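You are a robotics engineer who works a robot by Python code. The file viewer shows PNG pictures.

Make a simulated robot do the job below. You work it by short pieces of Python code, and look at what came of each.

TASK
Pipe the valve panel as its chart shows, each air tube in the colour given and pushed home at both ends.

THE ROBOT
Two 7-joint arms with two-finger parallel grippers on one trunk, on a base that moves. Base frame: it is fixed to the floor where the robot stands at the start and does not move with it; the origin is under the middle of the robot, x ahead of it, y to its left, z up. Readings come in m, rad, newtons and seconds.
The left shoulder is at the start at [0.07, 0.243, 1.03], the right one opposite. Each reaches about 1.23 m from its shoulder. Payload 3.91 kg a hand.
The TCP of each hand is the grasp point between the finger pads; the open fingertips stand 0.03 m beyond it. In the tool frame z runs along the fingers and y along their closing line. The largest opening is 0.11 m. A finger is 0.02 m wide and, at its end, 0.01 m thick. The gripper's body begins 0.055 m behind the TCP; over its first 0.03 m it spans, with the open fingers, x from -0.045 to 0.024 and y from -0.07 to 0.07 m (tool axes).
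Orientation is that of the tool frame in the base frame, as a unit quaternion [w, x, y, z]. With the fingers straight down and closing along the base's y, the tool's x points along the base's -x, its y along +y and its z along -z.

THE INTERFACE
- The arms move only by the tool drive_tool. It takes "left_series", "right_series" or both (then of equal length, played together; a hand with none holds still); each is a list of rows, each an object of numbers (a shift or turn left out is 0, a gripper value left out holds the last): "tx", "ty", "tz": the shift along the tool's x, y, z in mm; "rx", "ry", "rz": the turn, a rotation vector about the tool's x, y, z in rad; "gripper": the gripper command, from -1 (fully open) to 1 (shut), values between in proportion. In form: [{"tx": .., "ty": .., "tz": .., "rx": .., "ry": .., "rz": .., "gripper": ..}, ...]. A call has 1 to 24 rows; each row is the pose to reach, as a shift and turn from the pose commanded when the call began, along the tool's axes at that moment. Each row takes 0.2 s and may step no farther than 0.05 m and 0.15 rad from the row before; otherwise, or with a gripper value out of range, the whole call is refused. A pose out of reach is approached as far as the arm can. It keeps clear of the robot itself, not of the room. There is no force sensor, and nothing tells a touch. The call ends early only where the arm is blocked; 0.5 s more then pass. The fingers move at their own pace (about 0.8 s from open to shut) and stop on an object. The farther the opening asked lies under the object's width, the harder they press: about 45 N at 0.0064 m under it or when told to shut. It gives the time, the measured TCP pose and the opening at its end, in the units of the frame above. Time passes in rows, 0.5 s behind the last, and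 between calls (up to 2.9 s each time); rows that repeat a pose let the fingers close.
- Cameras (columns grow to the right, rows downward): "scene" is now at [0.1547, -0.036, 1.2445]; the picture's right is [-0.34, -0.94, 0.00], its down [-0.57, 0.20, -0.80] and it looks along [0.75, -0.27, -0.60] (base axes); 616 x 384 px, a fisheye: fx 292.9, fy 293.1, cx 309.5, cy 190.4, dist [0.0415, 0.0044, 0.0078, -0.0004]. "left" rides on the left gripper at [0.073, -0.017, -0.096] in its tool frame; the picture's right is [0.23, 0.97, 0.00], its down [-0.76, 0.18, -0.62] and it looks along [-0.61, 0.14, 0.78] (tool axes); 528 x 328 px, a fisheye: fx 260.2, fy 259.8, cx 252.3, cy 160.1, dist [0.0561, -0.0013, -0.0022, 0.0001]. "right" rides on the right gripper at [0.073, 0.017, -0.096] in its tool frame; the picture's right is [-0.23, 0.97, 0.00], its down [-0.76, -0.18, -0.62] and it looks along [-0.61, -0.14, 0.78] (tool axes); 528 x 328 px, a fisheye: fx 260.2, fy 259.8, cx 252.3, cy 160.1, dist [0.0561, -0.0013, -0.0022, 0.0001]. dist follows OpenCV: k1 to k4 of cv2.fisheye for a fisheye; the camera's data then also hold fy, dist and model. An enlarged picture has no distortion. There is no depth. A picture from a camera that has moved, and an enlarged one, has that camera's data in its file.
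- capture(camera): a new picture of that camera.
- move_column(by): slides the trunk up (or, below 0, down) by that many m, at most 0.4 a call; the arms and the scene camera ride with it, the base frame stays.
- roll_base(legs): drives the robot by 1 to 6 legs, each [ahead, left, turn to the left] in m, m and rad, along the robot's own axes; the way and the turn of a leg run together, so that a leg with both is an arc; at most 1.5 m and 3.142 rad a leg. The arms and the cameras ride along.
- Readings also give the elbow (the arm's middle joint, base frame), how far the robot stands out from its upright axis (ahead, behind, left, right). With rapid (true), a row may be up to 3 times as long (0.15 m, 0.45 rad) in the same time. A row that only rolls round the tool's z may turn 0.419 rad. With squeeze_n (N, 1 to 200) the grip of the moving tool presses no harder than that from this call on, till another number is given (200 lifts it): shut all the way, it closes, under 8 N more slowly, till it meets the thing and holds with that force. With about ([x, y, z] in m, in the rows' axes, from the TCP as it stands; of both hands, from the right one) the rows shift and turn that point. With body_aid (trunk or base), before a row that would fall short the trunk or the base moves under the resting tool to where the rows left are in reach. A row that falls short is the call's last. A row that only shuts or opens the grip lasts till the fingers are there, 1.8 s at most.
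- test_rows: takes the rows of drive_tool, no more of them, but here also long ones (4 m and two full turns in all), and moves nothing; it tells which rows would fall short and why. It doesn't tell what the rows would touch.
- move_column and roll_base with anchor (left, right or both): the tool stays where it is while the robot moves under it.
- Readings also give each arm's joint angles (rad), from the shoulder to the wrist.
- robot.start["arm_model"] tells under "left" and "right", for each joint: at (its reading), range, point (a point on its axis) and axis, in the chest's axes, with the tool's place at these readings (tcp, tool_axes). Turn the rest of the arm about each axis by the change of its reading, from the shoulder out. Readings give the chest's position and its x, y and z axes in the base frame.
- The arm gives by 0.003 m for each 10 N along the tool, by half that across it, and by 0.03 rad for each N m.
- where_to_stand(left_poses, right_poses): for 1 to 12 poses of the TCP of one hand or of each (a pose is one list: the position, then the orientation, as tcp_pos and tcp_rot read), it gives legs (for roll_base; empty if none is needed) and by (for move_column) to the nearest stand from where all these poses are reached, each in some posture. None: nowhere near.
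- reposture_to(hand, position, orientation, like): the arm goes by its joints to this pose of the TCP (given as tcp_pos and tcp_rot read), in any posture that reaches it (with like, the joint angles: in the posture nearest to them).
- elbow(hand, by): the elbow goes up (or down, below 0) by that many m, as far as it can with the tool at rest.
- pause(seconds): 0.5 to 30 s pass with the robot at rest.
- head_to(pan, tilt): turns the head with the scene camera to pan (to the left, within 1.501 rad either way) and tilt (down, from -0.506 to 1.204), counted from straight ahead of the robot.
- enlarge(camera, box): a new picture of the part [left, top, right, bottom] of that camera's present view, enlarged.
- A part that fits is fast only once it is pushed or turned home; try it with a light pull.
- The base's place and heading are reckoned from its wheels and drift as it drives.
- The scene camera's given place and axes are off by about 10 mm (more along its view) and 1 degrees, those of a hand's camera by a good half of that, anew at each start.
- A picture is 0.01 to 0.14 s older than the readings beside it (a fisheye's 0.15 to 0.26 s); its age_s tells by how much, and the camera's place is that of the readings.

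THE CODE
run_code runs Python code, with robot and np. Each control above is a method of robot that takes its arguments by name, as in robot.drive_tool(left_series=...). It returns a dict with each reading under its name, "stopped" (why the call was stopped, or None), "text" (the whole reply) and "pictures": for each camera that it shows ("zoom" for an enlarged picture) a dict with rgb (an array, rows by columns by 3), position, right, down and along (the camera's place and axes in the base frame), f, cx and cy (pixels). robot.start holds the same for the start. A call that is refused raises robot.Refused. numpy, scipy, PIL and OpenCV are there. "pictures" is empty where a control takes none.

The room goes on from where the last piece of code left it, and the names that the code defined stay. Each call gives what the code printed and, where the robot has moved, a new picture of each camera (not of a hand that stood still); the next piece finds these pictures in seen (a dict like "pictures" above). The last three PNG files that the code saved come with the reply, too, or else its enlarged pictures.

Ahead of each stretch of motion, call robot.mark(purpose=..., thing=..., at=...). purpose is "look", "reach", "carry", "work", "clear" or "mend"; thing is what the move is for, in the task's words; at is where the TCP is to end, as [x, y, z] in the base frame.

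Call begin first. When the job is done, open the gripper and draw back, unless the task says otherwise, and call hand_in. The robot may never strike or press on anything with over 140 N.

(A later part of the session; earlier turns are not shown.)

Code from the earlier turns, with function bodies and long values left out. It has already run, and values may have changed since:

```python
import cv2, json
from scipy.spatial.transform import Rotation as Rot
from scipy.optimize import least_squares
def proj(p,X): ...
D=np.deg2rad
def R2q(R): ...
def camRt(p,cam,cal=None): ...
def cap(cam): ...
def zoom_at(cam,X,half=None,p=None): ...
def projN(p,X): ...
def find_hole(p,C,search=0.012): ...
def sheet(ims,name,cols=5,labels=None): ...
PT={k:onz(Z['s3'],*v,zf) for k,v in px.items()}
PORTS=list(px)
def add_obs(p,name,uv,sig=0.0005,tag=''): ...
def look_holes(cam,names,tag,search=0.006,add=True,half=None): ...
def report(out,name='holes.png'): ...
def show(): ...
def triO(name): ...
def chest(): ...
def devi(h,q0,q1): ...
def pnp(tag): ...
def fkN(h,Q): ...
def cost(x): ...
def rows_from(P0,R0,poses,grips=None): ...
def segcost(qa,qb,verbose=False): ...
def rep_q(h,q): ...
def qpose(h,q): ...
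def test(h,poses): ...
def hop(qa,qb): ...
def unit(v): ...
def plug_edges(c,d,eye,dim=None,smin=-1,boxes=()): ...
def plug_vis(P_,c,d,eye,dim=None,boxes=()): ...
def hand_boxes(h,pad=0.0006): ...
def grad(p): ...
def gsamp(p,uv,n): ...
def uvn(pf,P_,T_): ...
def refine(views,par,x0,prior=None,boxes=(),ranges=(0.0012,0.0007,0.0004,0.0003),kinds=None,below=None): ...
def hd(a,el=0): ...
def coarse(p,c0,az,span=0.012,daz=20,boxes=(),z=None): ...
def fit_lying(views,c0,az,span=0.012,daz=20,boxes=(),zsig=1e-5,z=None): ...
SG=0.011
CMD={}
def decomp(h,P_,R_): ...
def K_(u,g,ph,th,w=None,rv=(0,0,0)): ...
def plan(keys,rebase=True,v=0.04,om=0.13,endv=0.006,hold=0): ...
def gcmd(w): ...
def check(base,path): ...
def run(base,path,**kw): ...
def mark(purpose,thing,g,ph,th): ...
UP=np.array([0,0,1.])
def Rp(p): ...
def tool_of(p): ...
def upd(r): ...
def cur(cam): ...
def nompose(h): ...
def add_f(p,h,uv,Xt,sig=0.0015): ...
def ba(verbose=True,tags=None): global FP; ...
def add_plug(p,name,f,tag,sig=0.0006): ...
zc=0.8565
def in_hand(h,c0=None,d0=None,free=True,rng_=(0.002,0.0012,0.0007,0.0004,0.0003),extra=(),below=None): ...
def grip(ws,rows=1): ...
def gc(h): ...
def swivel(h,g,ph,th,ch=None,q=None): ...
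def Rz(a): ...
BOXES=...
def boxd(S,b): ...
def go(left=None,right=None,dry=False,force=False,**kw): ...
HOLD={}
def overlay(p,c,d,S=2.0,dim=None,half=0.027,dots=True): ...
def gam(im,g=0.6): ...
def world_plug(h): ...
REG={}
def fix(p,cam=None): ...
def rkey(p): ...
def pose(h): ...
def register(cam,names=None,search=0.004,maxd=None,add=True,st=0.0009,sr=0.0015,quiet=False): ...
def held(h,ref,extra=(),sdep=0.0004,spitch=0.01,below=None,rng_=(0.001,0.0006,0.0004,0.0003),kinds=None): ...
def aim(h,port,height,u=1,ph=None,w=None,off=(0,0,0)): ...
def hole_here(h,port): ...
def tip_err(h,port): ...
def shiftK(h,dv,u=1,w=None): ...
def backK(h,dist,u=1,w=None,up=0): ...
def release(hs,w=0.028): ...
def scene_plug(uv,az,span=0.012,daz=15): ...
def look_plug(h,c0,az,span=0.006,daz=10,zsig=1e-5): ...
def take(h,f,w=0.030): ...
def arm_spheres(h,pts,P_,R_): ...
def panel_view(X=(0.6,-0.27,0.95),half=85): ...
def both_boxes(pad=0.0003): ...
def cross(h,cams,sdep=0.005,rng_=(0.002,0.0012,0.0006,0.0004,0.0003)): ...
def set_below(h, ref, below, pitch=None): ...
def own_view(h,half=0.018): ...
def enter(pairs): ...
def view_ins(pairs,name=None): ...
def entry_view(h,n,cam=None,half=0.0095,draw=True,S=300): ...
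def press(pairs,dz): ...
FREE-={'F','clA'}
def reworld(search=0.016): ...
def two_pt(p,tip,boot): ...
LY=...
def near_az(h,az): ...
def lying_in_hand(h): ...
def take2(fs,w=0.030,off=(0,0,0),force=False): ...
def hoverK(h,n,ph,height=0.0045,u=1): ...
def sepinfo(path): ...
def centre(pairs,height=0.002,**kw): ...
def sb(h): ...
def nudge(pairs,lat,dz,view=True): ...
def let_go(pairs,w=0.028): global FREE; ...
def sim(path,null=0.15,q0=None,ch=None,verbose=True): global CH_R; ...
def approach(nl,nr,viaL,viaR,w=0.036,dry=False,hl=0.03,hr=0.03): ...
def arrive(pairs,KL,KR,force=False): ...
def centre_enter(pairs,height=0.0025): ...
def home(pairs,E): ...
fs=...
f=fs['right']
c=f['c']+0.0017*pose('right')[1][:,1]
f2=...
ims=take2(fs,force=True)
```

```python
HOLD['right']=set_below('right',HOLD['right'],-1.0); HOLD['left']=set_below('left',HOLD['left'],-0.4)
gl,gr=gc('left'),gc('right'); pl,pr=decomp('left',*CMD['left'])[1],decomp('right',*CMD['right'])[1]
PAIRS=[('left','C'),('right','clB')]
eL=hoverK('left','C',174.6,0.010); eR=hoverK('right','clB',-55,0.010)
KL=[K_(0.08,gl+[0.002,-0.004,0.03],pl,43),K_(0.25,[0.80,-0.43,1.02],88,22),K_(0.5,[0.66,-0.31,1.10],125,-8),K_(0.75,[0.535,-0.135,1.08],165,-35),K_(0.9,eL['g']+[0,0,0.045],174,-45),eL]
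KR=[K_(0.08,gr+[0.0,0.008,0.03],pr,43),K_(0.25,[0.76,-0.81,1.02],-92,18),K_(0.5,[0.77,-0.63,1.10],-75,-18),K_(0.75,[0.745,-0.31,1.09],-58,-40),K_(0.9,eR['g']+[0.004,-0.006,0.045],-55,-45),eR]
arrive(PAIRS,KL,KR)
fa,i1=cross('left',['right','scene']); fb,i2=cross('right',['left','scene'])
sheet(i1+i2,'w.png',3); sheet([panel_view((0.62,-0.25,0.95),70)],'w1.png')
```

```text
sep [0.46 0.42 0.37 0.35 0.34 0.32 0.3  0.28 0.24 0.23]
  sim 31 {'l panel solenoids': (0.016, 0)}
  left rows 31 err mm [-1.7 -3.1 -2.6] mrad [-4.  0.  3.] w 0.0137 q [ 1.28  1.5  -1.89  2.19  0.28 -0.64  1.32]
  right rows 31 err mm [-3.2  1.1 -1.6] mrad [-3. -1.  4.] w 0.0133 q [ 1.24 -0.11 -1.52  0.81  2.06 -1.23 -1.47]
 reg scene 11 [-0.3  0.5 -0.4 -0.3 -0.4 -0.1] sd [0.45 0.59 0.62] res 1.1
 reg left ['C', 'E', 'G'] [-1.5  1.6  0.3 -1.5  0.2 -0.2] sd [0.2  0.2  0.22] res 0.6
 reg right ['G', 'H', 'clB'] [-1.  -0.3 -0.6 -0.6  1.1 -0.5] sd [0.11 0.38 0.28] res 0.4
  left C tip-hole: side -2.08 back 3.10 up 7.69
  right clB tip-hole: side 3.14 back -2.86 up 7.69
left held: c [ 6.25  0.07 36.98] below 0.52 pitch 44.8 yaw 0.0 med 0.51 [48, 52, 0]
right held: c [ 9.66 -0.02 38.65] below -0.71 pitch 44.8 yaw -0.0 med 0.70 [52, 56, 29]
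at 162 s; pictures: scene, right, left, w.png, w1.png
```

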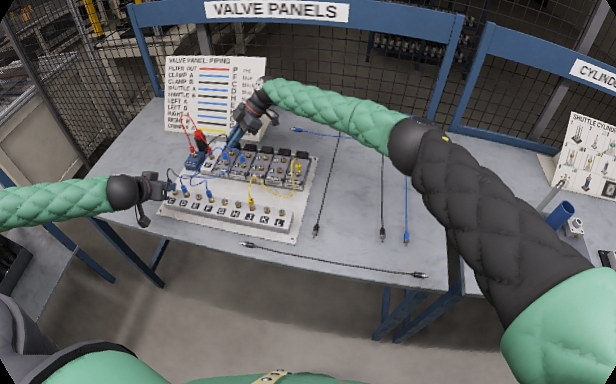

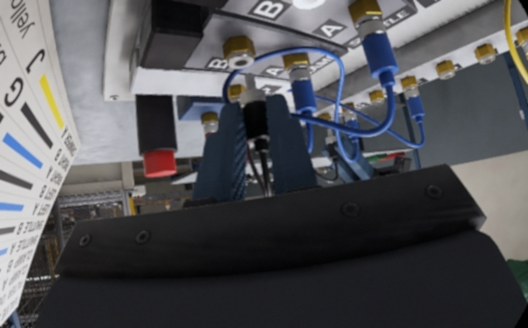

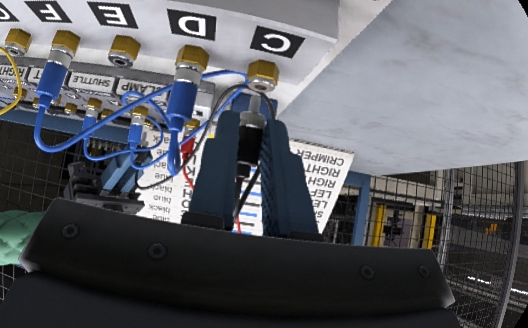

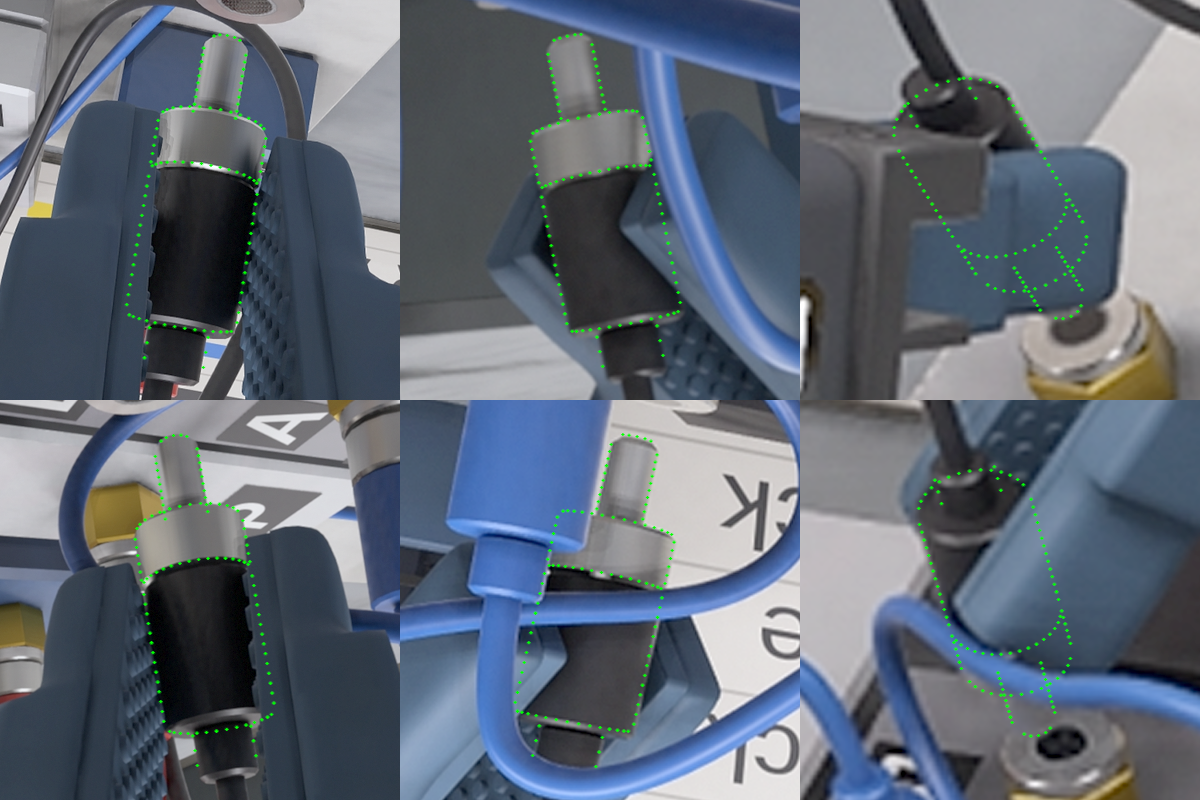

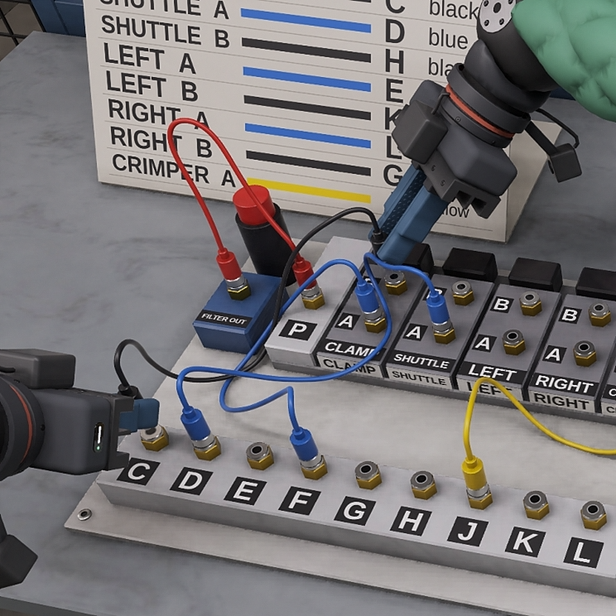

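```python
HOLD['left']=set_below('left',fa,0.3); HOLD['right']=fb
E=centre_enter(PAIRS)
```

```text
sim 4 {}
  left rows 4 err mm [2.1 0.3 0.4] mrad [ 1.  1. -2.] w 0.0137 q [ 1.27  1.5  -1.89  2.18  0.27 -0.64  1.32]
  right rows 4 err mm [ 0.2 -0.4 -1.2] mrad [-2. -1. -1.] w 0.0133 q [ 1.24 -0.12 -1.52  0.78  2.06 -1.24 -1.49]
  left C tip-hole: side 0.23 back -0.95 up 2.71
right no holes
  right clB tip-hole: side 0.02 back 0.53 up 1.29
  sim 6 {}
  left rows 6 err mm [2.5 0.5 2.2] mrad [ 0. -1. -2.] w 0.0137 q [ 1.26  1.49 -1.89  2.17  0.25 -0.63  1.33]
  right rows 6 err mm [ 1.8 -0.2  0.3] mrad [-2. -1. -2.] w 0.0133 q [ 1.23 -0.12 -1.52  0.77  2.06 -1.24 -1.5 ]
  left C tip-hole: side -0.56 back -1.59 up -2.63
right no holes
  right clB tip-hole: side -1.42 back 0.99 up -3.55
at 165 s; pictures: scene, right, left, w.png
```

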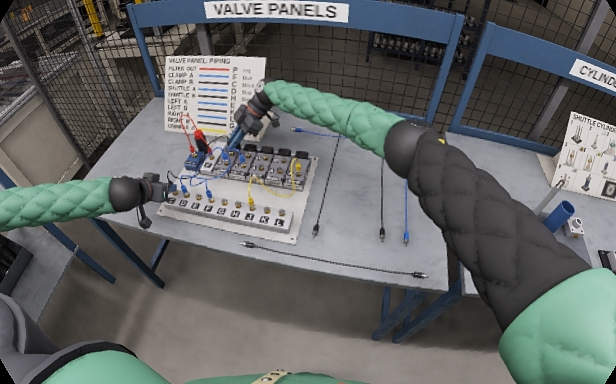

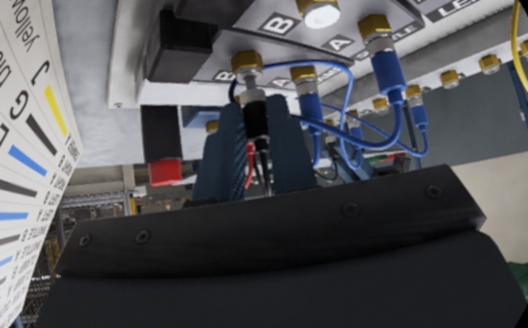

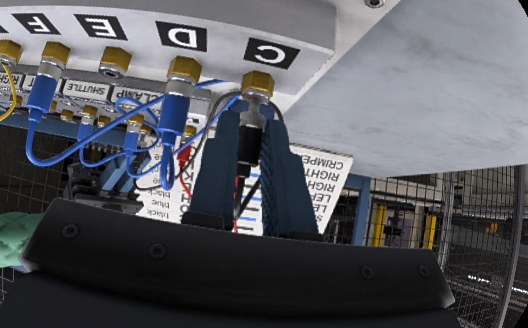

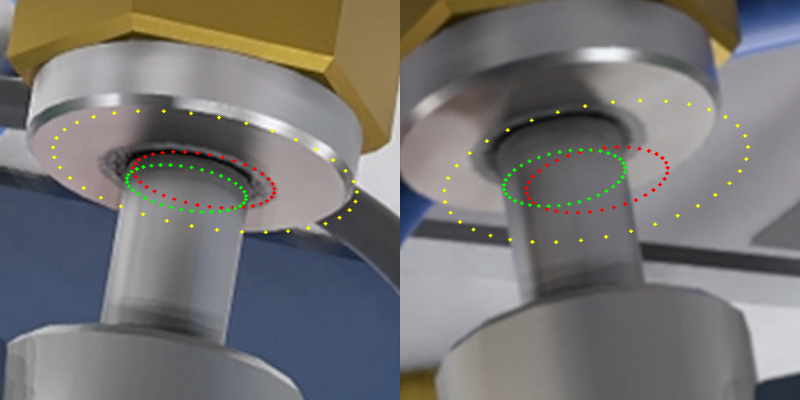

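```python
RD=dict(r1=0.0075,z1=-0.00035,r2=0.00805,z2=-0.0009,z3=-0.0036)
def ring_edges(C_,eye,m):
    e1=eye-C_; e1[2]=0; e1=unit(e1); e2=np.cross(UP,e1); P_=[];T_=[]
    for r_,z_,a1,n in[(m['r1'],m['z1'],1.45,25),(m['r2'],m['z2'],1.45,25),(m['r2'],m['z3'],1.35,25)]:
        for a in np.linspace(-a1,a1,n): P_.append(C_+z_*UP+r_*(np.cos(a)*e1+np.sin(a)*e2)); T_.append(-np.sin(a)*e1+np.cos(a)*e2)
    for sg in(1,-1):
        for z_ in np.linspace(m['z2']-0.0003,m['z3']+0.0004,6): P_.append(C_+z_*UP+m['r2']*(0.055*e1+sg*0.9985*e2)); T_.append(UP)
    return np.array(P_),np.array(T_)
def find_ring(z,C0,span=0.003,dims=False,boxes=()):
    pf=fix(z); eye=pf['position']; v=unit(C0-eye); a1=unit(np.cross(v,UP)); a2=np.cross(a1,v); sc=pf['f']/((C0-eye)@pf['along'])
    P_,T_=ring_edges(C0,eye,RD); uv,n=uvn(pf,P_,T_); a=np.arange(-span,span+1e-9,0.0001); off=(a[:,None,None]*a1+a[None,:,None]*a2).reshape(-1,3)
    S=np.sqrt(gsamp(z,projN(pf,P_[None]+off[:,None]),n[None])).mean(1); i=S.argmax(); x=np.r_[off[i]@a1,off[i]@a2]; ks=list(RD)
    if dims: x=np.r_[0,0,list(RD.values())]
    def mod(x): return ring_edges(C0+x[0]*a1+x[1]*a2,eye,dict(zip(ks,x[2:])) if dims else RD)
    for rg in((0.0004,0.0003,0.0002) if dims else(0.00025,0.0002)):
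        P_,T_=mod(x); uv,n=uvn(pf,P_,T_); k=max(1.5,rg*sc); t=np.arange(-k,k+0.01,0.2); pr=gsamp(z,uv[:,None]+t[None,:,None]*n[:,None],n[:,None]); j=pr.argmax(1); st=pr.max(1)
        ok=(j>0)&(j<len(t)-1)&(st>0.15); tg=uv+t[j][:,None]*n
        s=least_squares(lambda x:np.r_[(((projN(pf,mod(x)[0])-tg)*n).sum(1))[ok]/0.5,x[:2]/(1e-6 if dims else 1),((x[2:]-list(RD.values()))/0.0003) if dims else []],x,loss='soft_l1',x_scale=1e-4); x=s.x
    X=C0+x[0]*a1+x[1]*a2; ce=projN(pf,X); s_=120/(0.011*sc)
    vis=gam(cv2.warpAffine(z['rgb'],np.array([[s_,0,120-s_*ce[0]],[0,s_,120-s_*ce[1]]]),(240,240),flags=cv2.INTER_CUBIC),0.8)
    for u in projN(pf,mod(x)[0])[ok]: cv2.circle(vis,tuple(int(8*t) for t in (s_*(u-ce)+120)),7,(0,255,0),-1,cv2.LINE_AA,3)
    return dict(X=X,uv=ce,x=x,n=int(ok.sum()),score=float(S.max()),med=float(np.median(abs(s.fun[:ok.sum()]))*0.5),vis=vis,z=z)
ims=[]
for cam,n in[('left','E'),('left','G')]:
    z=zoom_at(cam,PT[n],p=cur(cam)); fh=find_hole(z,PT[n],0.003); f=find_ring(z,fh['X'],dims=True); print(n,fh['score'],fh['rms'],(f['x']*1000).round(2),f['n'],f['med']); ims.append(f['vis'])
    if n=='E': RD.update(dict(zip(list(RD),f['x'][2:])))
for cam,n in[('left','C'),('left','D'),('left','E'),('left','F'),('right','clB'),('right','shA'),('right','clA'),('right','shB')]:
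    f=find_ring(zoom_at(cam,PT[n],p=cur(cam)),PT[n],0.004); print(cam,n,(f['x']*1000).round(2),f['n'],'score %.2f med %.2f'%(f['score'],f['med'])); ims.append(f['vis'])
sheet(ims,'w.png',5)
```

```text
E 1.2251778841018677 6.78642032440592e-05 [ 0.    0.    7.51 -0.3   7.94 -0.71 -3.59] 60 0.2085194564139561
G 0.8975676894187927 8.820657914381591e-05 [-0.    0.    7.49 -0.29  7.87 -0.77 -3.31] 77 0.2939428058586625
left C [ 0.79 -0.02] 68 score 1.07 med 0.29
left D [ 0.37 -0.03] 63 score 1.17 med 0.16
left E [-0.04  0.  ] 64 score 1.13 med 0.27
left F [-0.35  0.38] 72 score 1.26 med 0.40
right clB [ 1.59 -1.89] 64 score 0.92 med 0.39
right shA [ 0.85 -2.24] 66 score 1.00 med 0.36
right clA [ 1.41 -1.96] 63 score 1.03 med 0.36
right shB [ 1.07 -2.32] 65 score 0.95 med 0.56
at 165 s; pictures: w.png
```

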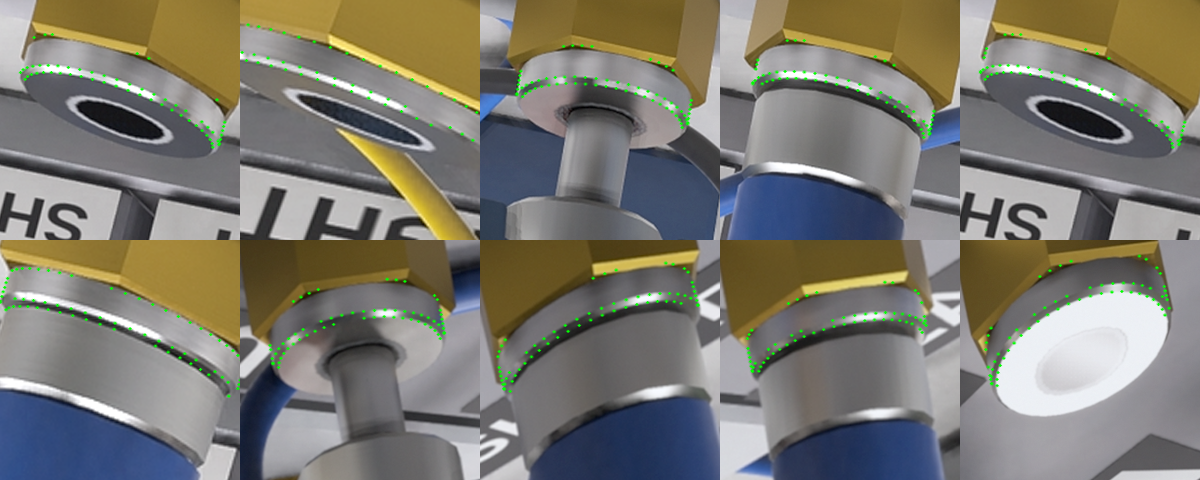

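```python
RD.update(r1=0.0075,z1=-0.0003,r2=0.0079,z2=-0.00075,z3=-0.00345)
_register_holes=register
def register(cam,names=None,search=0.004,maxd=None,add=False,quiet=False,st=0.0009,sr=0.0015):
    if cam=='scene': return _register_holes(cam,names,search,maxd,False,st,sr,quiet)
    p0=cur(cam); REG.pop(rkey(p0),None); pf=fix(p0); eye=pf['position']; H,W=p0['rgb'].shape[:2]; bx=hand_boxes(cam,0.0); o={}; cand=[]
    for n in PORTS:
        v=PT[n]-eye; d_=np.linalg.norm(v); u,w=proj(pf,PT[n])
        if d_>0.34 or v@pf['along']<0.5*d_ or not(14<u<W-14 and 10<w<H-10): continue
        S_=PT[n]+np.array([[0,0,-0.002]])+0.007*np.array([[1,0,0],[-1,0,0],[0,1,0],[0,-1,0]])
        if not plug_vis(S_,np.array([9,9,9.]),UP,eye,None,bx).all(): continue
        cand.append((d_,n))
    for d_,n in sorted(cand)[:9]:
        z=zoom_at(cam,PT[n],p=p0)
        if n in FREE and (names is None or n in names):
            f=find_hole(z,PT[n],search)
            if f and f['score']>0.45 and f['rms']<0.00012 and 0.0030<f['r']<0.0039: f.update(z=z,sg=0.0004); o[n]=f; continue
        if d_<0.27:
            f=find_ring(z,PT[n],search)
            if f['score']>0.8 and f['med']<0.5 and f['n']>45: f['sg']=0.0007; o[n]=f
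    if not o: print(cam,'no marks'); return o
    R,t=camRt(p0,cam)
    for it in range(5):
        ns=list(o); B=np.array([unit([(o[n]['uv'][0]-o[n]['z']['cx'])/o[n]['z']['f'],(o[n]['uv'][1]-o[n]['z']['cy'])/o[n]['z']['f'],1]) for n in ns]); X=np.array([PT[n] for n in ns]); sg=np.array([o[n]['sg'] for n in ns])[:,None]
        def res(x):
            v=(X-t-x[:3])@(Rot.from_rotvec(x[3:]).as_matrix()@R); return np.r_[((v/np.linalg.norm(v,axis=1)[:,None]-B)/sg).ravel(),x[:3]/0.0013,x[3:]/0.0018]
        s=least_squares(res,np.zeros(6),x_scale=0.001,loss='soft_l1',f_scale=1.5); e=np.linalg.norm(s.fun[:-6].reshape(-1,3),axis=1)
        if e.max()>3.5 and len(ns)>2: o.pop(ns[int(e.argmax())])
        else: break
    REG[rkey(p0)]=(Rot.from_rotvec(s.x[3:]).as_matrix(),s.x[:3]); sd=np.sqrt(np.diag(np.linalg.inv(s.jac.T@s.jac)))
    if not quiet or len(ns)<3: print(' reg',cam,ns,(s.x*1000).round(1),'sd',(sd[:3]*1000).round(2),'res',round(float(e.max()),1))
    return o
for h,n in PAIRS: register(h,[k for k in PORTS if k!=n])
E={h:tip_err(h,n) for h,n in PAIRS}
if all(e[2]<-0.0014 and np.hypot(e[0],e[1])<0.0011 for e in E.values()): E1,E2=home(PAIRS,E)
else: sheet([entry_view(h,n,S=200) for h,n in PAIRS],'w.png')
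```

```text
reg left ['C', 'D', 'E', 'F'] [-1.6 -0.3  0.9 -0.4 -0.  -0.2] sd [0.24 0.25 0.27] res 0.3
 reg right ['shA', 'clA'] [-2.   0.2  1.5 -0.2  0.5  0.1] sd [0.5  0.33 0.36] res 0.3
  left C tip-hole: side 0.06 back -0.33 up -2.17
  right clB tip-hole: side 0.15 back -0.35 up -2.04
  sim 7 {'r panel solenoids': (0.034, 5)}
  left rows 7 err mm [2.7 0.5 8.5] mrad [ -0. -13.  -3.] w 0.0137 q [ 1.34  1.48 -1.99  2.16  0.2  -0.62  1.39]
  right rows 7 err mm [ 1.4 -0.1  7. ] mrad [ 6.  2. -2.] w 0.0133 q [ 1.22 -0.14 -1.51  0.73  2.06 -1.25 -1.52]
  left C tip-hole: side 0.04 back -0.52 up -12.35
 reg right ['leA'] [-0.1 -0.3  0.3 -0.   0.1  0.1] sd [1.21 0.27 0.57] res 0.0
  right clB tip-hole: side -0.92 back 0.47 up -11.50
  sim 6 {}
  left rows 6 err mm [ 2.2  0.5 -1.3] mrad [-2.  6. -4.] w 0.0137 q [ 1.34  1.48 -1.99  2.17  0.23 -0.62  1.36]
  right rows 6 err mm [ 0.7  0.7 -1.3] mrad [-7. -0. -2.] w 0.0133 q [ 1.23 -0.13 -1.52  0.76  2.06 -1.23 -1.51]
  left C tip-hole: side 0.06 back -0.29 up -12.37
 reg right ['clA'] [-0.5 -0.8 -0.8 -0.3 -0.1  0.3] sd [0.94 1.03 0.55] res 0.1
  right clB tip-hole: side 0.02 back 0.17 up -11.97
moved under pull, mm {'left': -0.02, 'right': -0.48}
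at 168 s; pictures: scene, right, left, w.png
```

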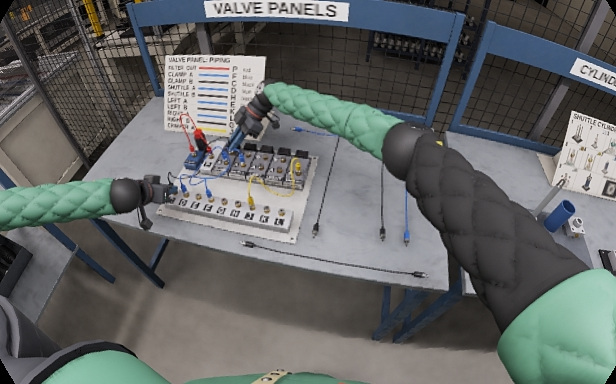

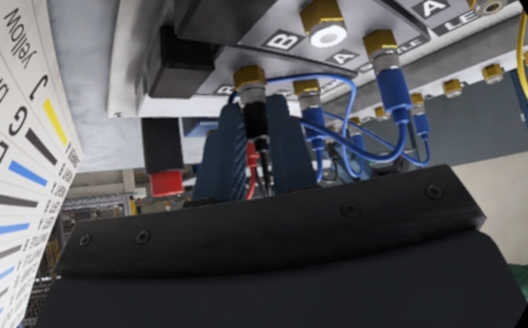

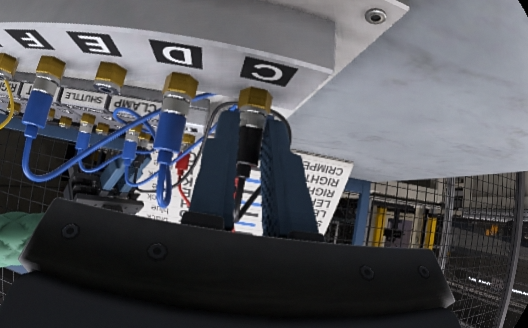

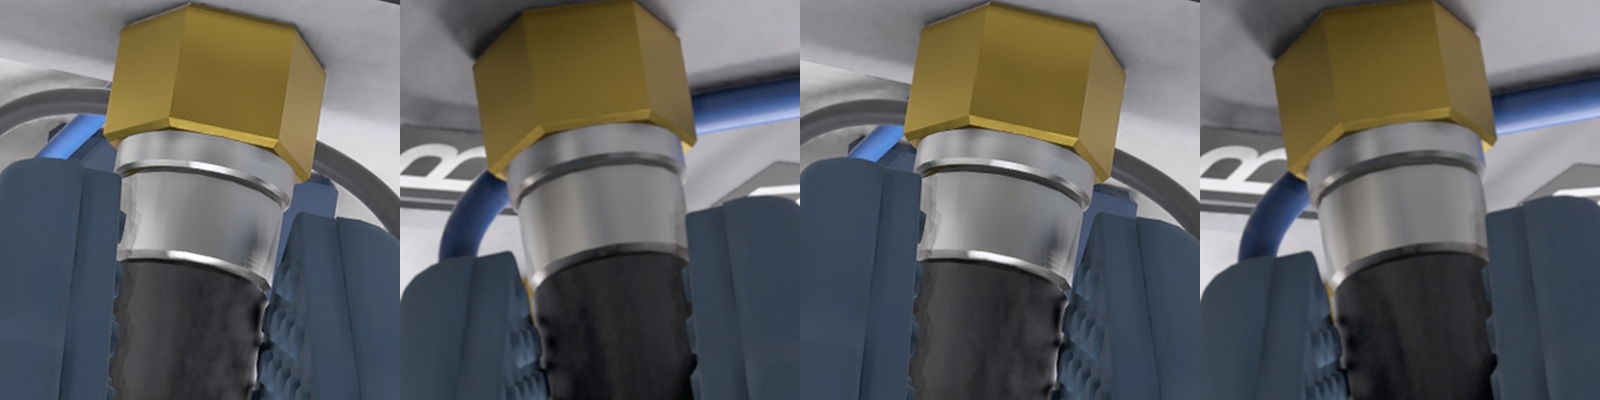

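```python
_reg_src=register
def register(cam,names=None,search=0.004,maxd=None,add=False,quiet=False,st=0.0009,sr=0.0015):
    if cam=='scene': return _register_holes(cam,names,search,maxd,False,st,sr,quiet)
    p0=cur(cam); REG.pop(rkey(p0),None); pf=fix(p0); eye=pf['position']; H,W=p0['rgb'].shape[:2]; bx=hand_boxes(cam,0.0); o={}; cand=[]
    for n in PORTS:
        v=PT[n]-eye; d_=np.linalg.norm(v); u,w=proj(pf,PT[n])
        if d_>0.34 or v@pf['along']<0.5*d_ or not(14<u<W-14 and 10<w<H-10): continue
        e1=unit([-v[0],-v[1],0]); e2=np.cross(UP,e1); S_=PT[n]+[0,0,-0.003]+0.007*e1+np.array([[-0.004],[0.004]])*e2
        if not plug_vis(S_,np.array([9,9,9.]),UP,eye,None,bx).all(): continue
        cand.append((d_,n))
    for d_,n in sorted(cand)[:9]:
        z=zoom_at(cam,PT[n],p=p0)
        if n in FREE and (names is None or n in names):
            f=find_hole(z,PT[n],search)
            if f and f['score']>0.45 and f['rms']<0.00012 and 0.0030<f['r']<0.0039: f.update(z=z,sg=0.0004); o[n]=f; continue
        if d_<0.27:
            f=find_ring(z,PT[n],search)
            if f['score']>0.72 and f['med']<0.65 and f['n']>42: f['sg']=0.0008; o[n]=f
    if not o: print(cam,'no marks'); return o
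    R,t=camRt(p0,cam)
    for it in range(5):
        ns=list(o); B=np.array([unit([(o[n]['uv'][0]-o[n]['z']['cx'])/o[n]['z']['f'],(o[n]['uv'][1]-o[n]['z']['cy'])/o[n]['z']['f'],1]) for n in ns]); X=np.array([PT[n] for n in ns]); sg=np.array([o[n]['sg'] for n in ns])[:,None]
        def res(x):
            v=(X-t-x[:3])@(Rot.from_rotvec(x[3:]).as_matrix()@R); return np.r_[((v/np.linalg.norm(v,axis=1)[:,None]-B)/sg).ravel(),x[:3]/0.0013,x[3:]/0.0018]
        s=least_squares(res,np.zeros(6),x_scale=0.001,loss='soft_l1',f_scale=1.5); e=np.linalg.norm(s.fun[:-6].reshape(-1,3),axis=1)
        if e.max()>3.5 and len(ns)>2: o.pop(ns[int(e.argmax())])
        else: break
    REG[rkey(p0)]=(Rot.from_rotvec(s.x[3:]).as_matrix(),s.x[:3]); sd=np.sqrt(np.diag(np.linalg.inv(s.jac.T@s.jac)))
    if not quiet or len(ns)<3: print(' reg',cam,ns,(s.x*1000).round(1),'sd',(sd[:3]*1000).round(2),'res',round(float(e.max()),1))
    return o
for h,n in PAIRS: register(h,[k for k in PORTS if k!=n]); tip_err(h,n)
def home(pairs,E):
    dz={h:0.0120+E[h][2]+0.0052 for h,n in pairs}
    E1,i1=press(pairs,dz)
    if any(e[2]>-0.0113 for e in E1.values()):
        sheet(i1,'w.png',4); raise RuntimeError('not flush')
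    defl={h:float(np.clip(tool_of(cur(h))[0][2]-CMD[h][0][2],0.0055,0.0085)) for h,n in pairs}
    E2,i2=press(pairs,{h:-(defl[h]+0.0028) for h,n in pairs}); sheet(i1+i2,'w.png',4)
    print('moved under pull, mm',{h:round(float(E2[h][2]-E1[h][2])*1000,2) for h,n in pairs}); return E1,E2
let_go(PAIRS)
VL=[K_(0.15,[0.47,-0.16,0.99],174,-38),K_(0.55,[0.44,-0.42,1.02],173,0,0.034)]; VR=[K_(0.15,[0.77,-0.34,1.0],-52,-40),K_(0.55,[0.85,-0.54,1.02],-28,0,0.034)]
approach('black1L','black1R',VL,VR,w=0.034,dry=True)
```

```text
reg left ['C', 'D', 'E', 'F'] [-1.  -0.2  0.1 -0.8  0.1  0.2] sd [0.25 0.25 0.27] res 0.5
  left C tip-hole: side 0.06 back -0.30 up -12.35
 reg right ['shA', 'clB', 'clA'] [-0.5 -0.6 -1.  -0.3  0.4  0.3] sd [0.31 0.3  0.28] res 0.7
  right clB tip-hole: side -0.03 back -0.02 up -12.13
  left width 0.0277
  right width 0.0284
  sim 4 {}
  left rows 4 err mm [1.6 0.6 1.6] mrad [-2. -3. -3.] w 0.0277 q [ 1.36  1.59 -1.95  2.27  0.31 -0.65  1.26]
  right rows 4 err mm [ 1.1 -1.9 -0.2] mrad [-1.  1. -0.] w 0.0284 q [ 1.27 -0.07 -1.5   0.81  2.08 -1.27 -1.49]
  sim 21 {'l margin': (0.067, 5), 'l panel': (0.017, 20), 'l panel fittings': (0.016, 20), 'l arm over panel tubes': (-0.008, 20), 'arms': (0.023, 20)}
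{'left': array([ 1.2301,  0.458 , -1.7797,  1.5925,  1.9181, -1.6478,  1.    ]), 'right': array([ 1.2291,  0.2605, -1.6976,  1.1185,  0.5344, -0.9062, -1.7608])}
every row is in reach
at 171 s; pictures: scene, right, left, 1045_zoom.png, 1046_zoom.png, 1047_zoom.png
```

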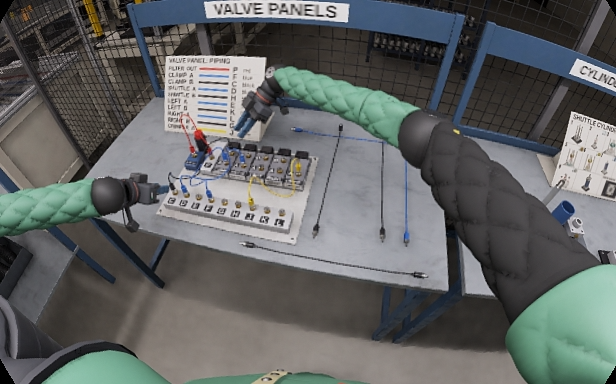

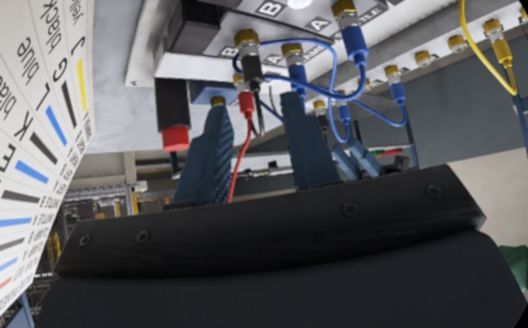

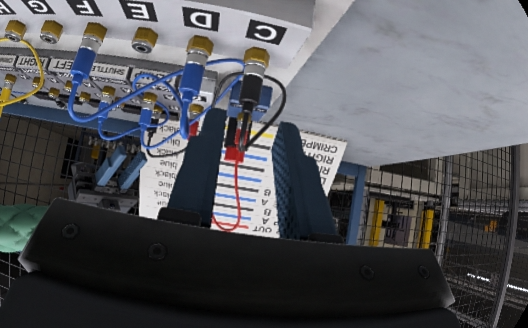

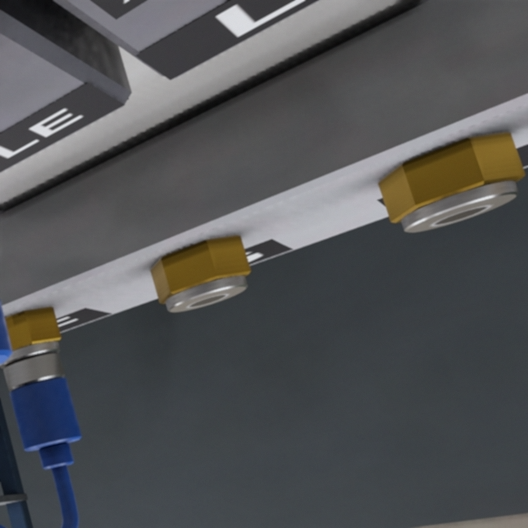

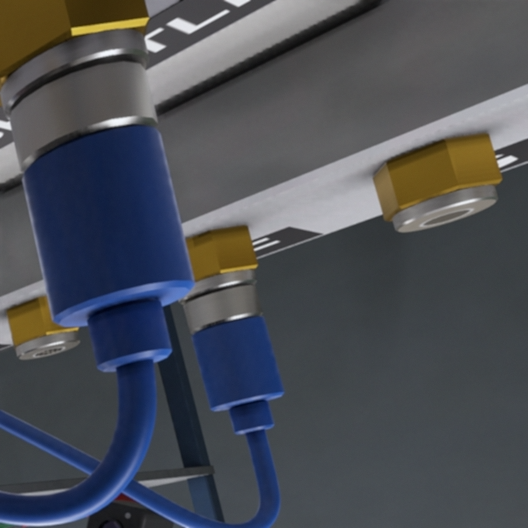

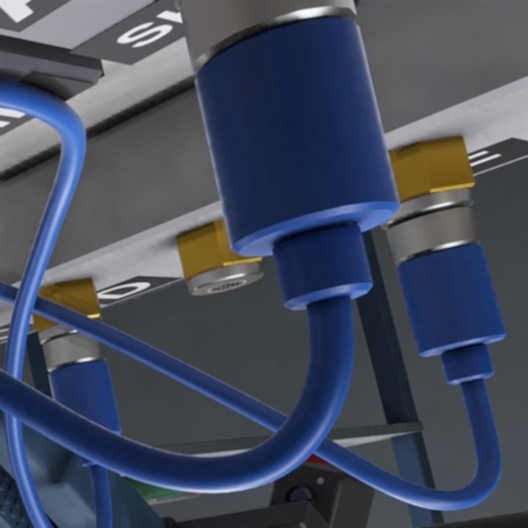

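```python
fs=approach('black1L','black1R',VL,VR,w=0.034); show()
z=zoom_at('scene',[0.63,-0.5,0.97],p=cur('scene')); sheet([z['rgb']],'w1.png')
```

```text
sim 21 {'l margin': (0.067, 5), 'l panel': (0.017, 20), 'l panel fittings': (0.016, 20), 'l arm over panel tubes': (-0.008, 20), 'arms': (0.023, 20)}
{'left': array([ 1.2301,  0.458 , -1.7797,  1.5925,  1.9181, -1.6478,  1.    ]), 'right': array([ 1.2291,  0.2605, -1.6976,  1.1185,  0.5344, -0.9062, -1.7608])}
  sim 21 {'l margin': (0.067, 5), 'l arm over panel tubes': (0.017, 19), 'arms': (0.024, 19)}
  left rows 21 err mm [ 2.8  1.2 -4.4] mrad [ 3. -2.  7.] w 0.0331 q [ 1.31  0.48 -1.82  1.66  1.97 -1.62  1.03]
  right rows 21 err mm [ 2.2  0.2 -0.2] mrad [ 1. -0. -2.] w 0.0333 q [ 1.48  0.22 -2.07  1.2   0.71 -0.84 -1.52]
right no marks
  left sees plug [ 0.4691 -0.5548  0.8565] 174.2 med 0.72 [78]
  right sees plug [ 0.9575 -0.6078  0.8565] -3.2 med 0.88 [84]
left tcp [ 0.5049 -0.5592  0.9034] g [ 0.4839 -0.5563  0.8822] w 0.0331 q [ 1.31  0.48 -1.82  1.66  1.97 -1.62  1.03] elb [ 0.45 -0.14  1.23]
right tcp [ 0.9255 -0.605   0.9075] g [ 0.9467 -0.6062  0.8863] w 0.0333 q [ 1.48  0.22 -2.07  1.2   0.71 -0.84 -1.52] elb [ 0.5  -0.94  1.3 ]
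t 175.9 chest [-0.0831, -0.601, 1.3604] base [-0.1008, -0.6049, -0.005] head [0.119, 0.878]
at 176 s; pictures: scene, right, left, w.png, w1.png
```

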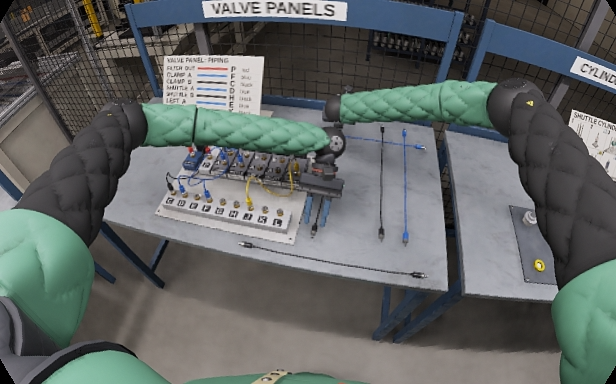

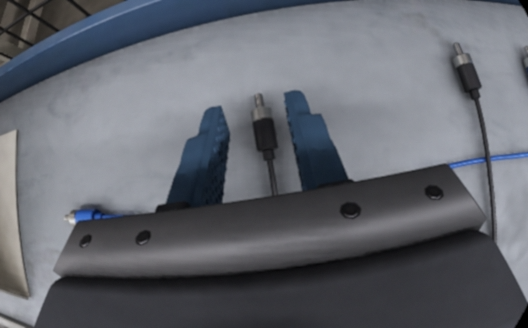

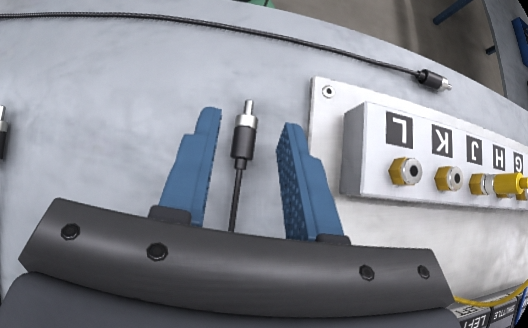

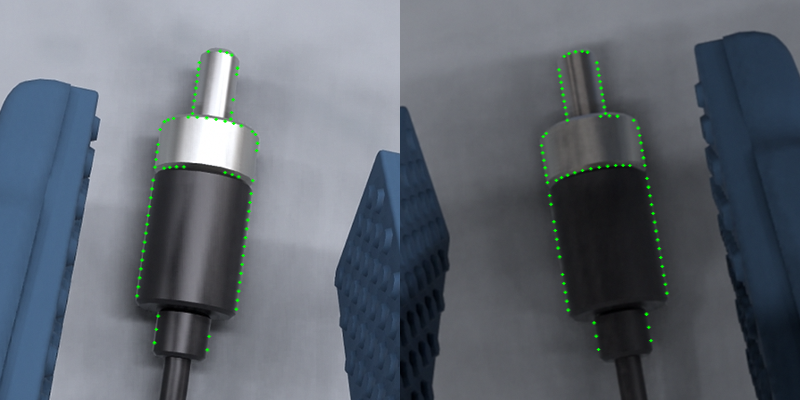

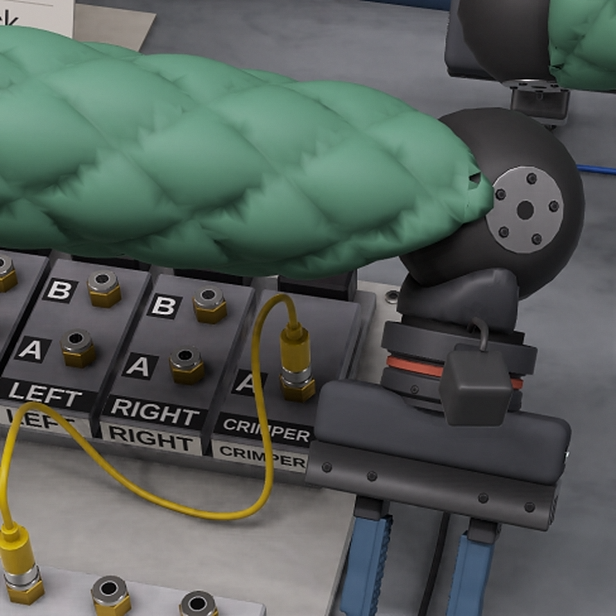

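```python
ims=take2(fs,force=True); sheet(ims,'w0.png',4)
HOLD['right']=set_below('right',HOLD['right'],-0.9); HOLD['left']=set_below('left',HOLD['left'],-0.1)
gl,gr=gc('left'),gc('right'); pl,pr=decomp('left',*CMD['left'])[1],decomp('right',*CMD['right'])[1]
PAIRS=[('left','H'),('right','shB')]
eL=hoverK('left','H',174.6,0.010); eR=hoverK('right','shB',-55,0.010)
KL=[K_(0.1,gl+[0.004,0,0.03],pl,42),K_(0.4,[0.50,-0.54,1.04],174,5),K_(0.72,[0.51,-0.36,1.06],174,-28),K_(0.9,eL['g']+[0,0,0.04],174,-44),eL]
KR=[K_(0.1,gr+[-0.01,0.0,0.03],pr,42),K_(0.4,[0.85,-0.57,1.04],-15,0),K_(0.72,[0.77,-0.36,1.07],-45,-35),K_(0.9,eR['g']+[0.004,-0.004,0.04],-55,-45),eR]
arrive(PAIRS,KL,KR,force=True)
fa,i1=cross('left',['right']); fb,i2=cross('right',['left','scene'])
sheet(i1+i2,'w.png',5); sheet([panel_view((0.62,-0.3,0.95),70)],'w1.png')
```

```text
sim 5 {'l panel': (0.014, 4), 'l panel fittings': (0.012, 4), 'l arm over panel tubes': (-0.011, 4), 'arms': (0.031, 0)}
  left rows 5 err mm [-1.1  1.   1.3] mrad [ 2.  1. -2.] w 0.0303 q [ 1.27  0.48 -1.82  1.64  1.95 -1.59  1.03]
  right rows 5 err mm [-1.4  0.9  0.4] mrad [-0. -2. -0.] w 0.0303 q [ 1.44  0.21 -2.08  1.16  0.69 -0.81 -1.5 ]
  left lying: along/side/below [-0.33 -1.2  -0.4 ] below by size 2.91 by plane 0.59 med 0.62
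  right lying: along/side/below [ 0.84  1.1  -0.4 ] below by size -0.77 by plane -0.32 med 0.56
  left width 0.0135
  right width 0.0134
left held: c [ 7.5  -0.21 36.93] below -0.40 pitch 44.9 yaw 0.0 med 0.49 [43]
right held: c [ 8.7   0.2  38.14] below -0.40 pitch 44.9 yaw -0.0 med 0.73 [41]
  sep [0.46 0.42 0.37 0.33 0.3  0.25 0.21 0.2 ]
  sim 24 {'l margin': (0.081, 16), 'l panel': (0.027, 0), 'l panel fittings': (0.02, 0), 'l arm over panel tubes': (0.002, 0), 'arms': (0.033, 0)}
  left rows 24 err mm [ 0.4 -0.7 -1.2] mrad [ 4.  3. -4.] w 0.0135 q [ 1.28  1.16 -1.93  2.36  0.16 -1.11  1.58]
  right rows 24 err mm [-0.5  1.6  1.2] mrad [-3.  4.  5.] w 0.0134 q [ 1.28  0.02 -1.6   0.96  2.14 -1.19 -1.46]
 reg scene 7 [ 0.5  0.7 -0.2  0.4  0.7 -0.7] sd [0.53 0.68 0.78] res 0.8
 reg left ['H', 'J', 'G', 'K', 'F', 'L', 'E', 'D'] [-0.2 -0.6  0.  -0.7  0.1 -0.7] sd [0.13 0.15 0.25] res 0.9
 reg right ['leA', 'shB', 'shA', 'clB'] [-1.8  0.1 -0.6 -1.1  0.9 -0.1] sd [0.25 0.21 0.26] res 0.7
  left H tip-hole: side -1.36 back -0.14 up 8.78
  right shB tip-hole: side 1.31 back -2.61 up 10.56
left held: c [ 7.47 -0.06 37.96] below 0.34 pitch 44.9 yaw 0.0 med 0.55 [44, 52]
right held: c [ 9.3  -0.05 38.47] below -0.58 pitch 44.9 yaw 0.0 med 0.65 [49, 42, 47]
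at 183 s; pictures: scene, right, left, w0.png, w.png, w1.png
```

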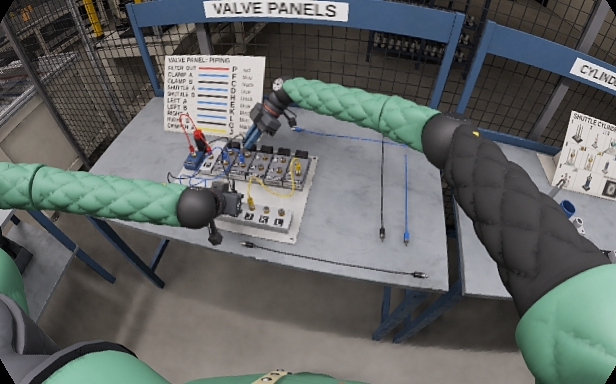

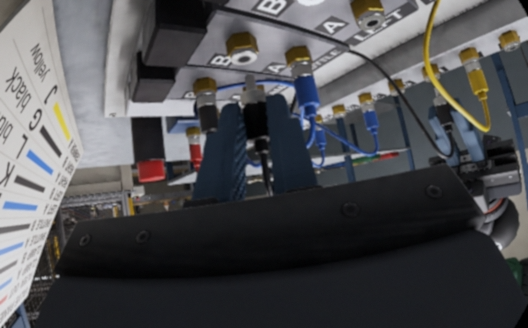

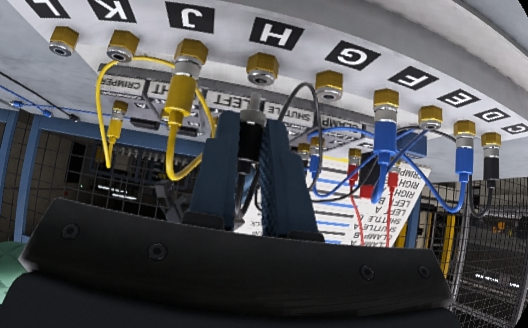

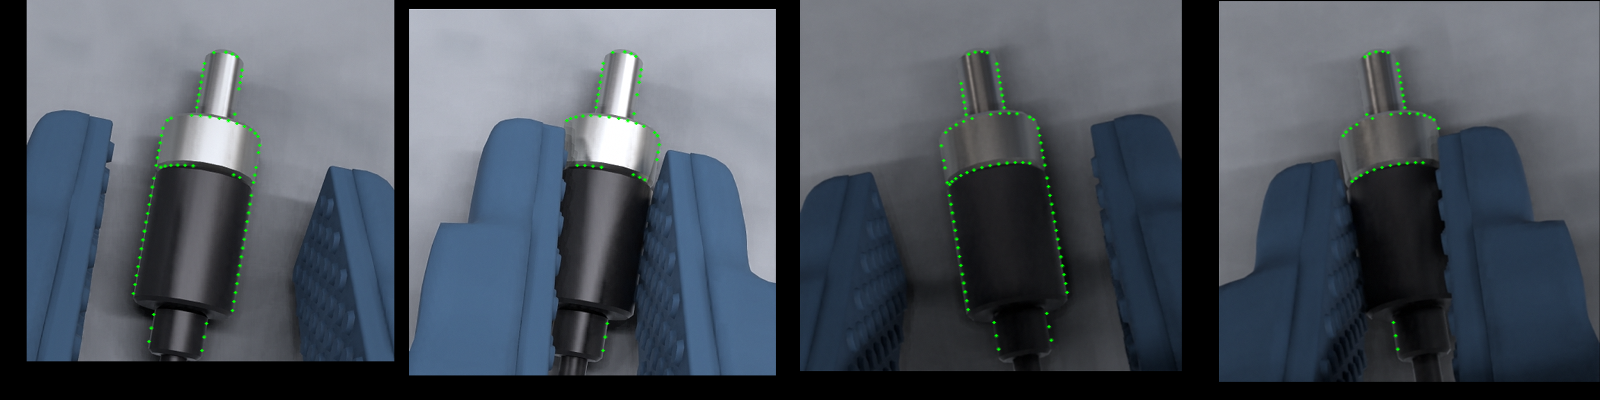

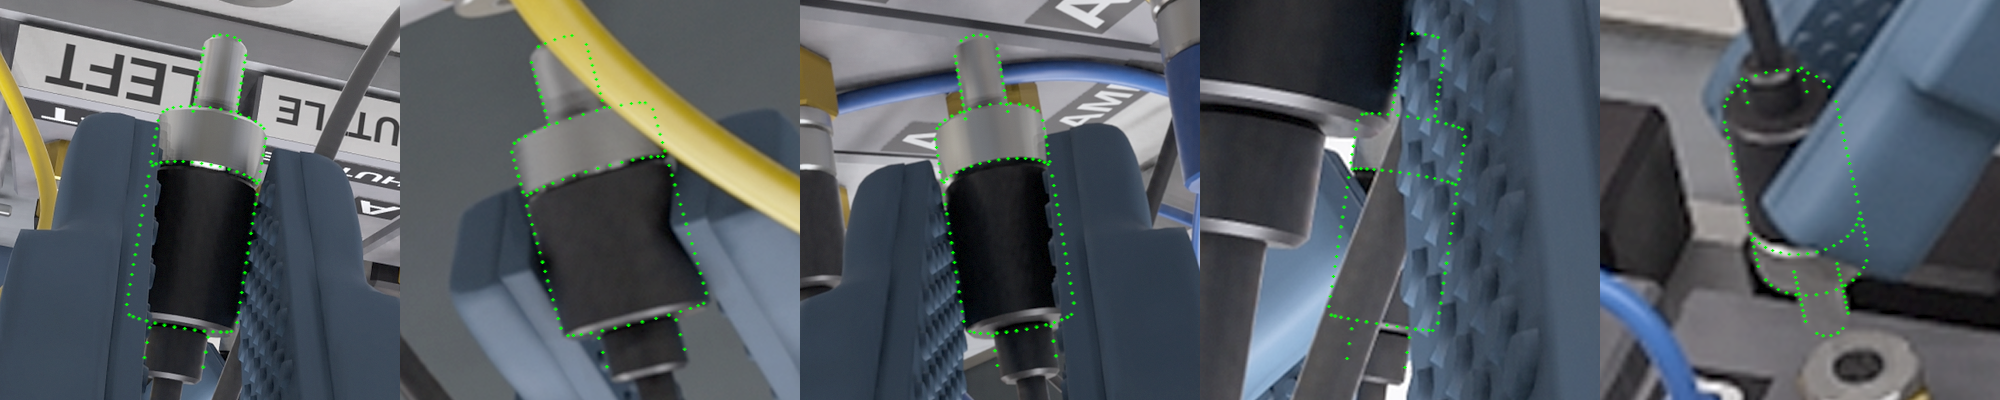

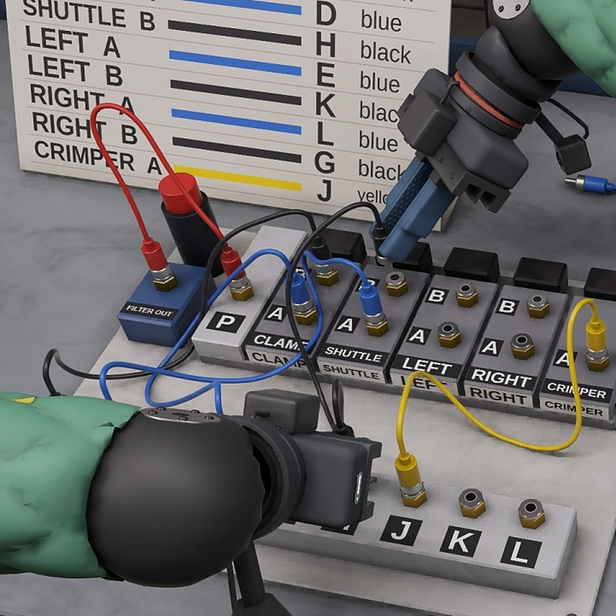

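```python
HOLD['left']=set_below('left',fa,0.2); HOLD['right']=set_below('right',fb,-0.7)
def entered(E): return all(e[2]<-0.0019 and np.hypot(e[0],e[1])<0.0010 for e in E.values())
E=centre_enter(PAIRS)
if entered(E):
    sheet([entry_view(h,n,S=200) for h,n in PAIRS],'w0.png'); E1,E2=home(PAIRS,E)
```

```text
sim 5 {}
  left rows 5 err mm [1.  1.7 0. ] mrad [-6.  4. -0.] w 0.0135 q [ 1.29  1.16 -1.96  2.35  0.15 -1.09  1.6 ]
  right rows 5 err mm [ 2.1 -0.7 -0.6] mrad [ 4. -2. -1.] w 0.0134 q [ 1.27  0.02 -1.59  0.95  2.13 -1.18 -1.48]
  left H tip-hole: side 0.50 back -0.03 up 2.39
  right shB tip-hole: side -0.24 back 0.24 up 2.73
  sim 6 {}
  left rows 6 err mm [0.  0.9 2.3] mrad [-9. -8. -1.] w 0.0135 q [ 1.27  1.16 -1.95  2.35  0.12 -1.08  1.61]
  right rows 6 err mm [1.8 0.7 1. ] mrad [10. -3. -2.] w 0.0134 q [ 1.26  0.02 -1.59  0.94  2.13 -1.18 -1.49]
  left H tip-hole: side 0.04 back 0.03 up -2.96
  right shB tip-hole: side 0.07 back 0.26 up -3.20
  sim 7 {'r panel solenoids': (0.034, 5)}
  left rows 7 err mm [-0.6  1.2  6.3] mrad [ -6. -20.  -1.] w 0.0135 q [ 1.25  1.15 -1.95  2.33  0.09 -1.07  1.63]
  right rows 7 err mm [ 1.6 -1.2  7.4] mrad [15.  2. -2.] w 0.0134 q [ 1.25  0.   -1.6   0.91  2.15 -1.18 -1.52]
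  left H tip-hole: side 0.03 back -0.10 up -12.23
  right shB tip-hole: side 0.02 back 0.18 up -12.15
  sim 6 {}
  left rows 6 err mm [ 0.4  0.9 -0.7] mrad [-6.  3.  0.] w 0.0135 q [ 1.25  1.15 -1.95  2.34  0.12 -1.08  1.61]
  right rows 6 err mm [ 0.3 -1.  -3.2] mrad [ 2. -4. -2.] w 0.0134 q [ 1.25  0.01 -1.6   0.94  2.13 -1.18 -1.49]
  left H tip-hole: side 0.03 back 0.07 up -12.21
  right shB tip-hole: side -0.03 back 0.28 up -12.11
moved under pull, mm {'left': 0.01, 'right': 0.04}
at 189 s; pictures: scene, right, left, w0.png, w.png
```

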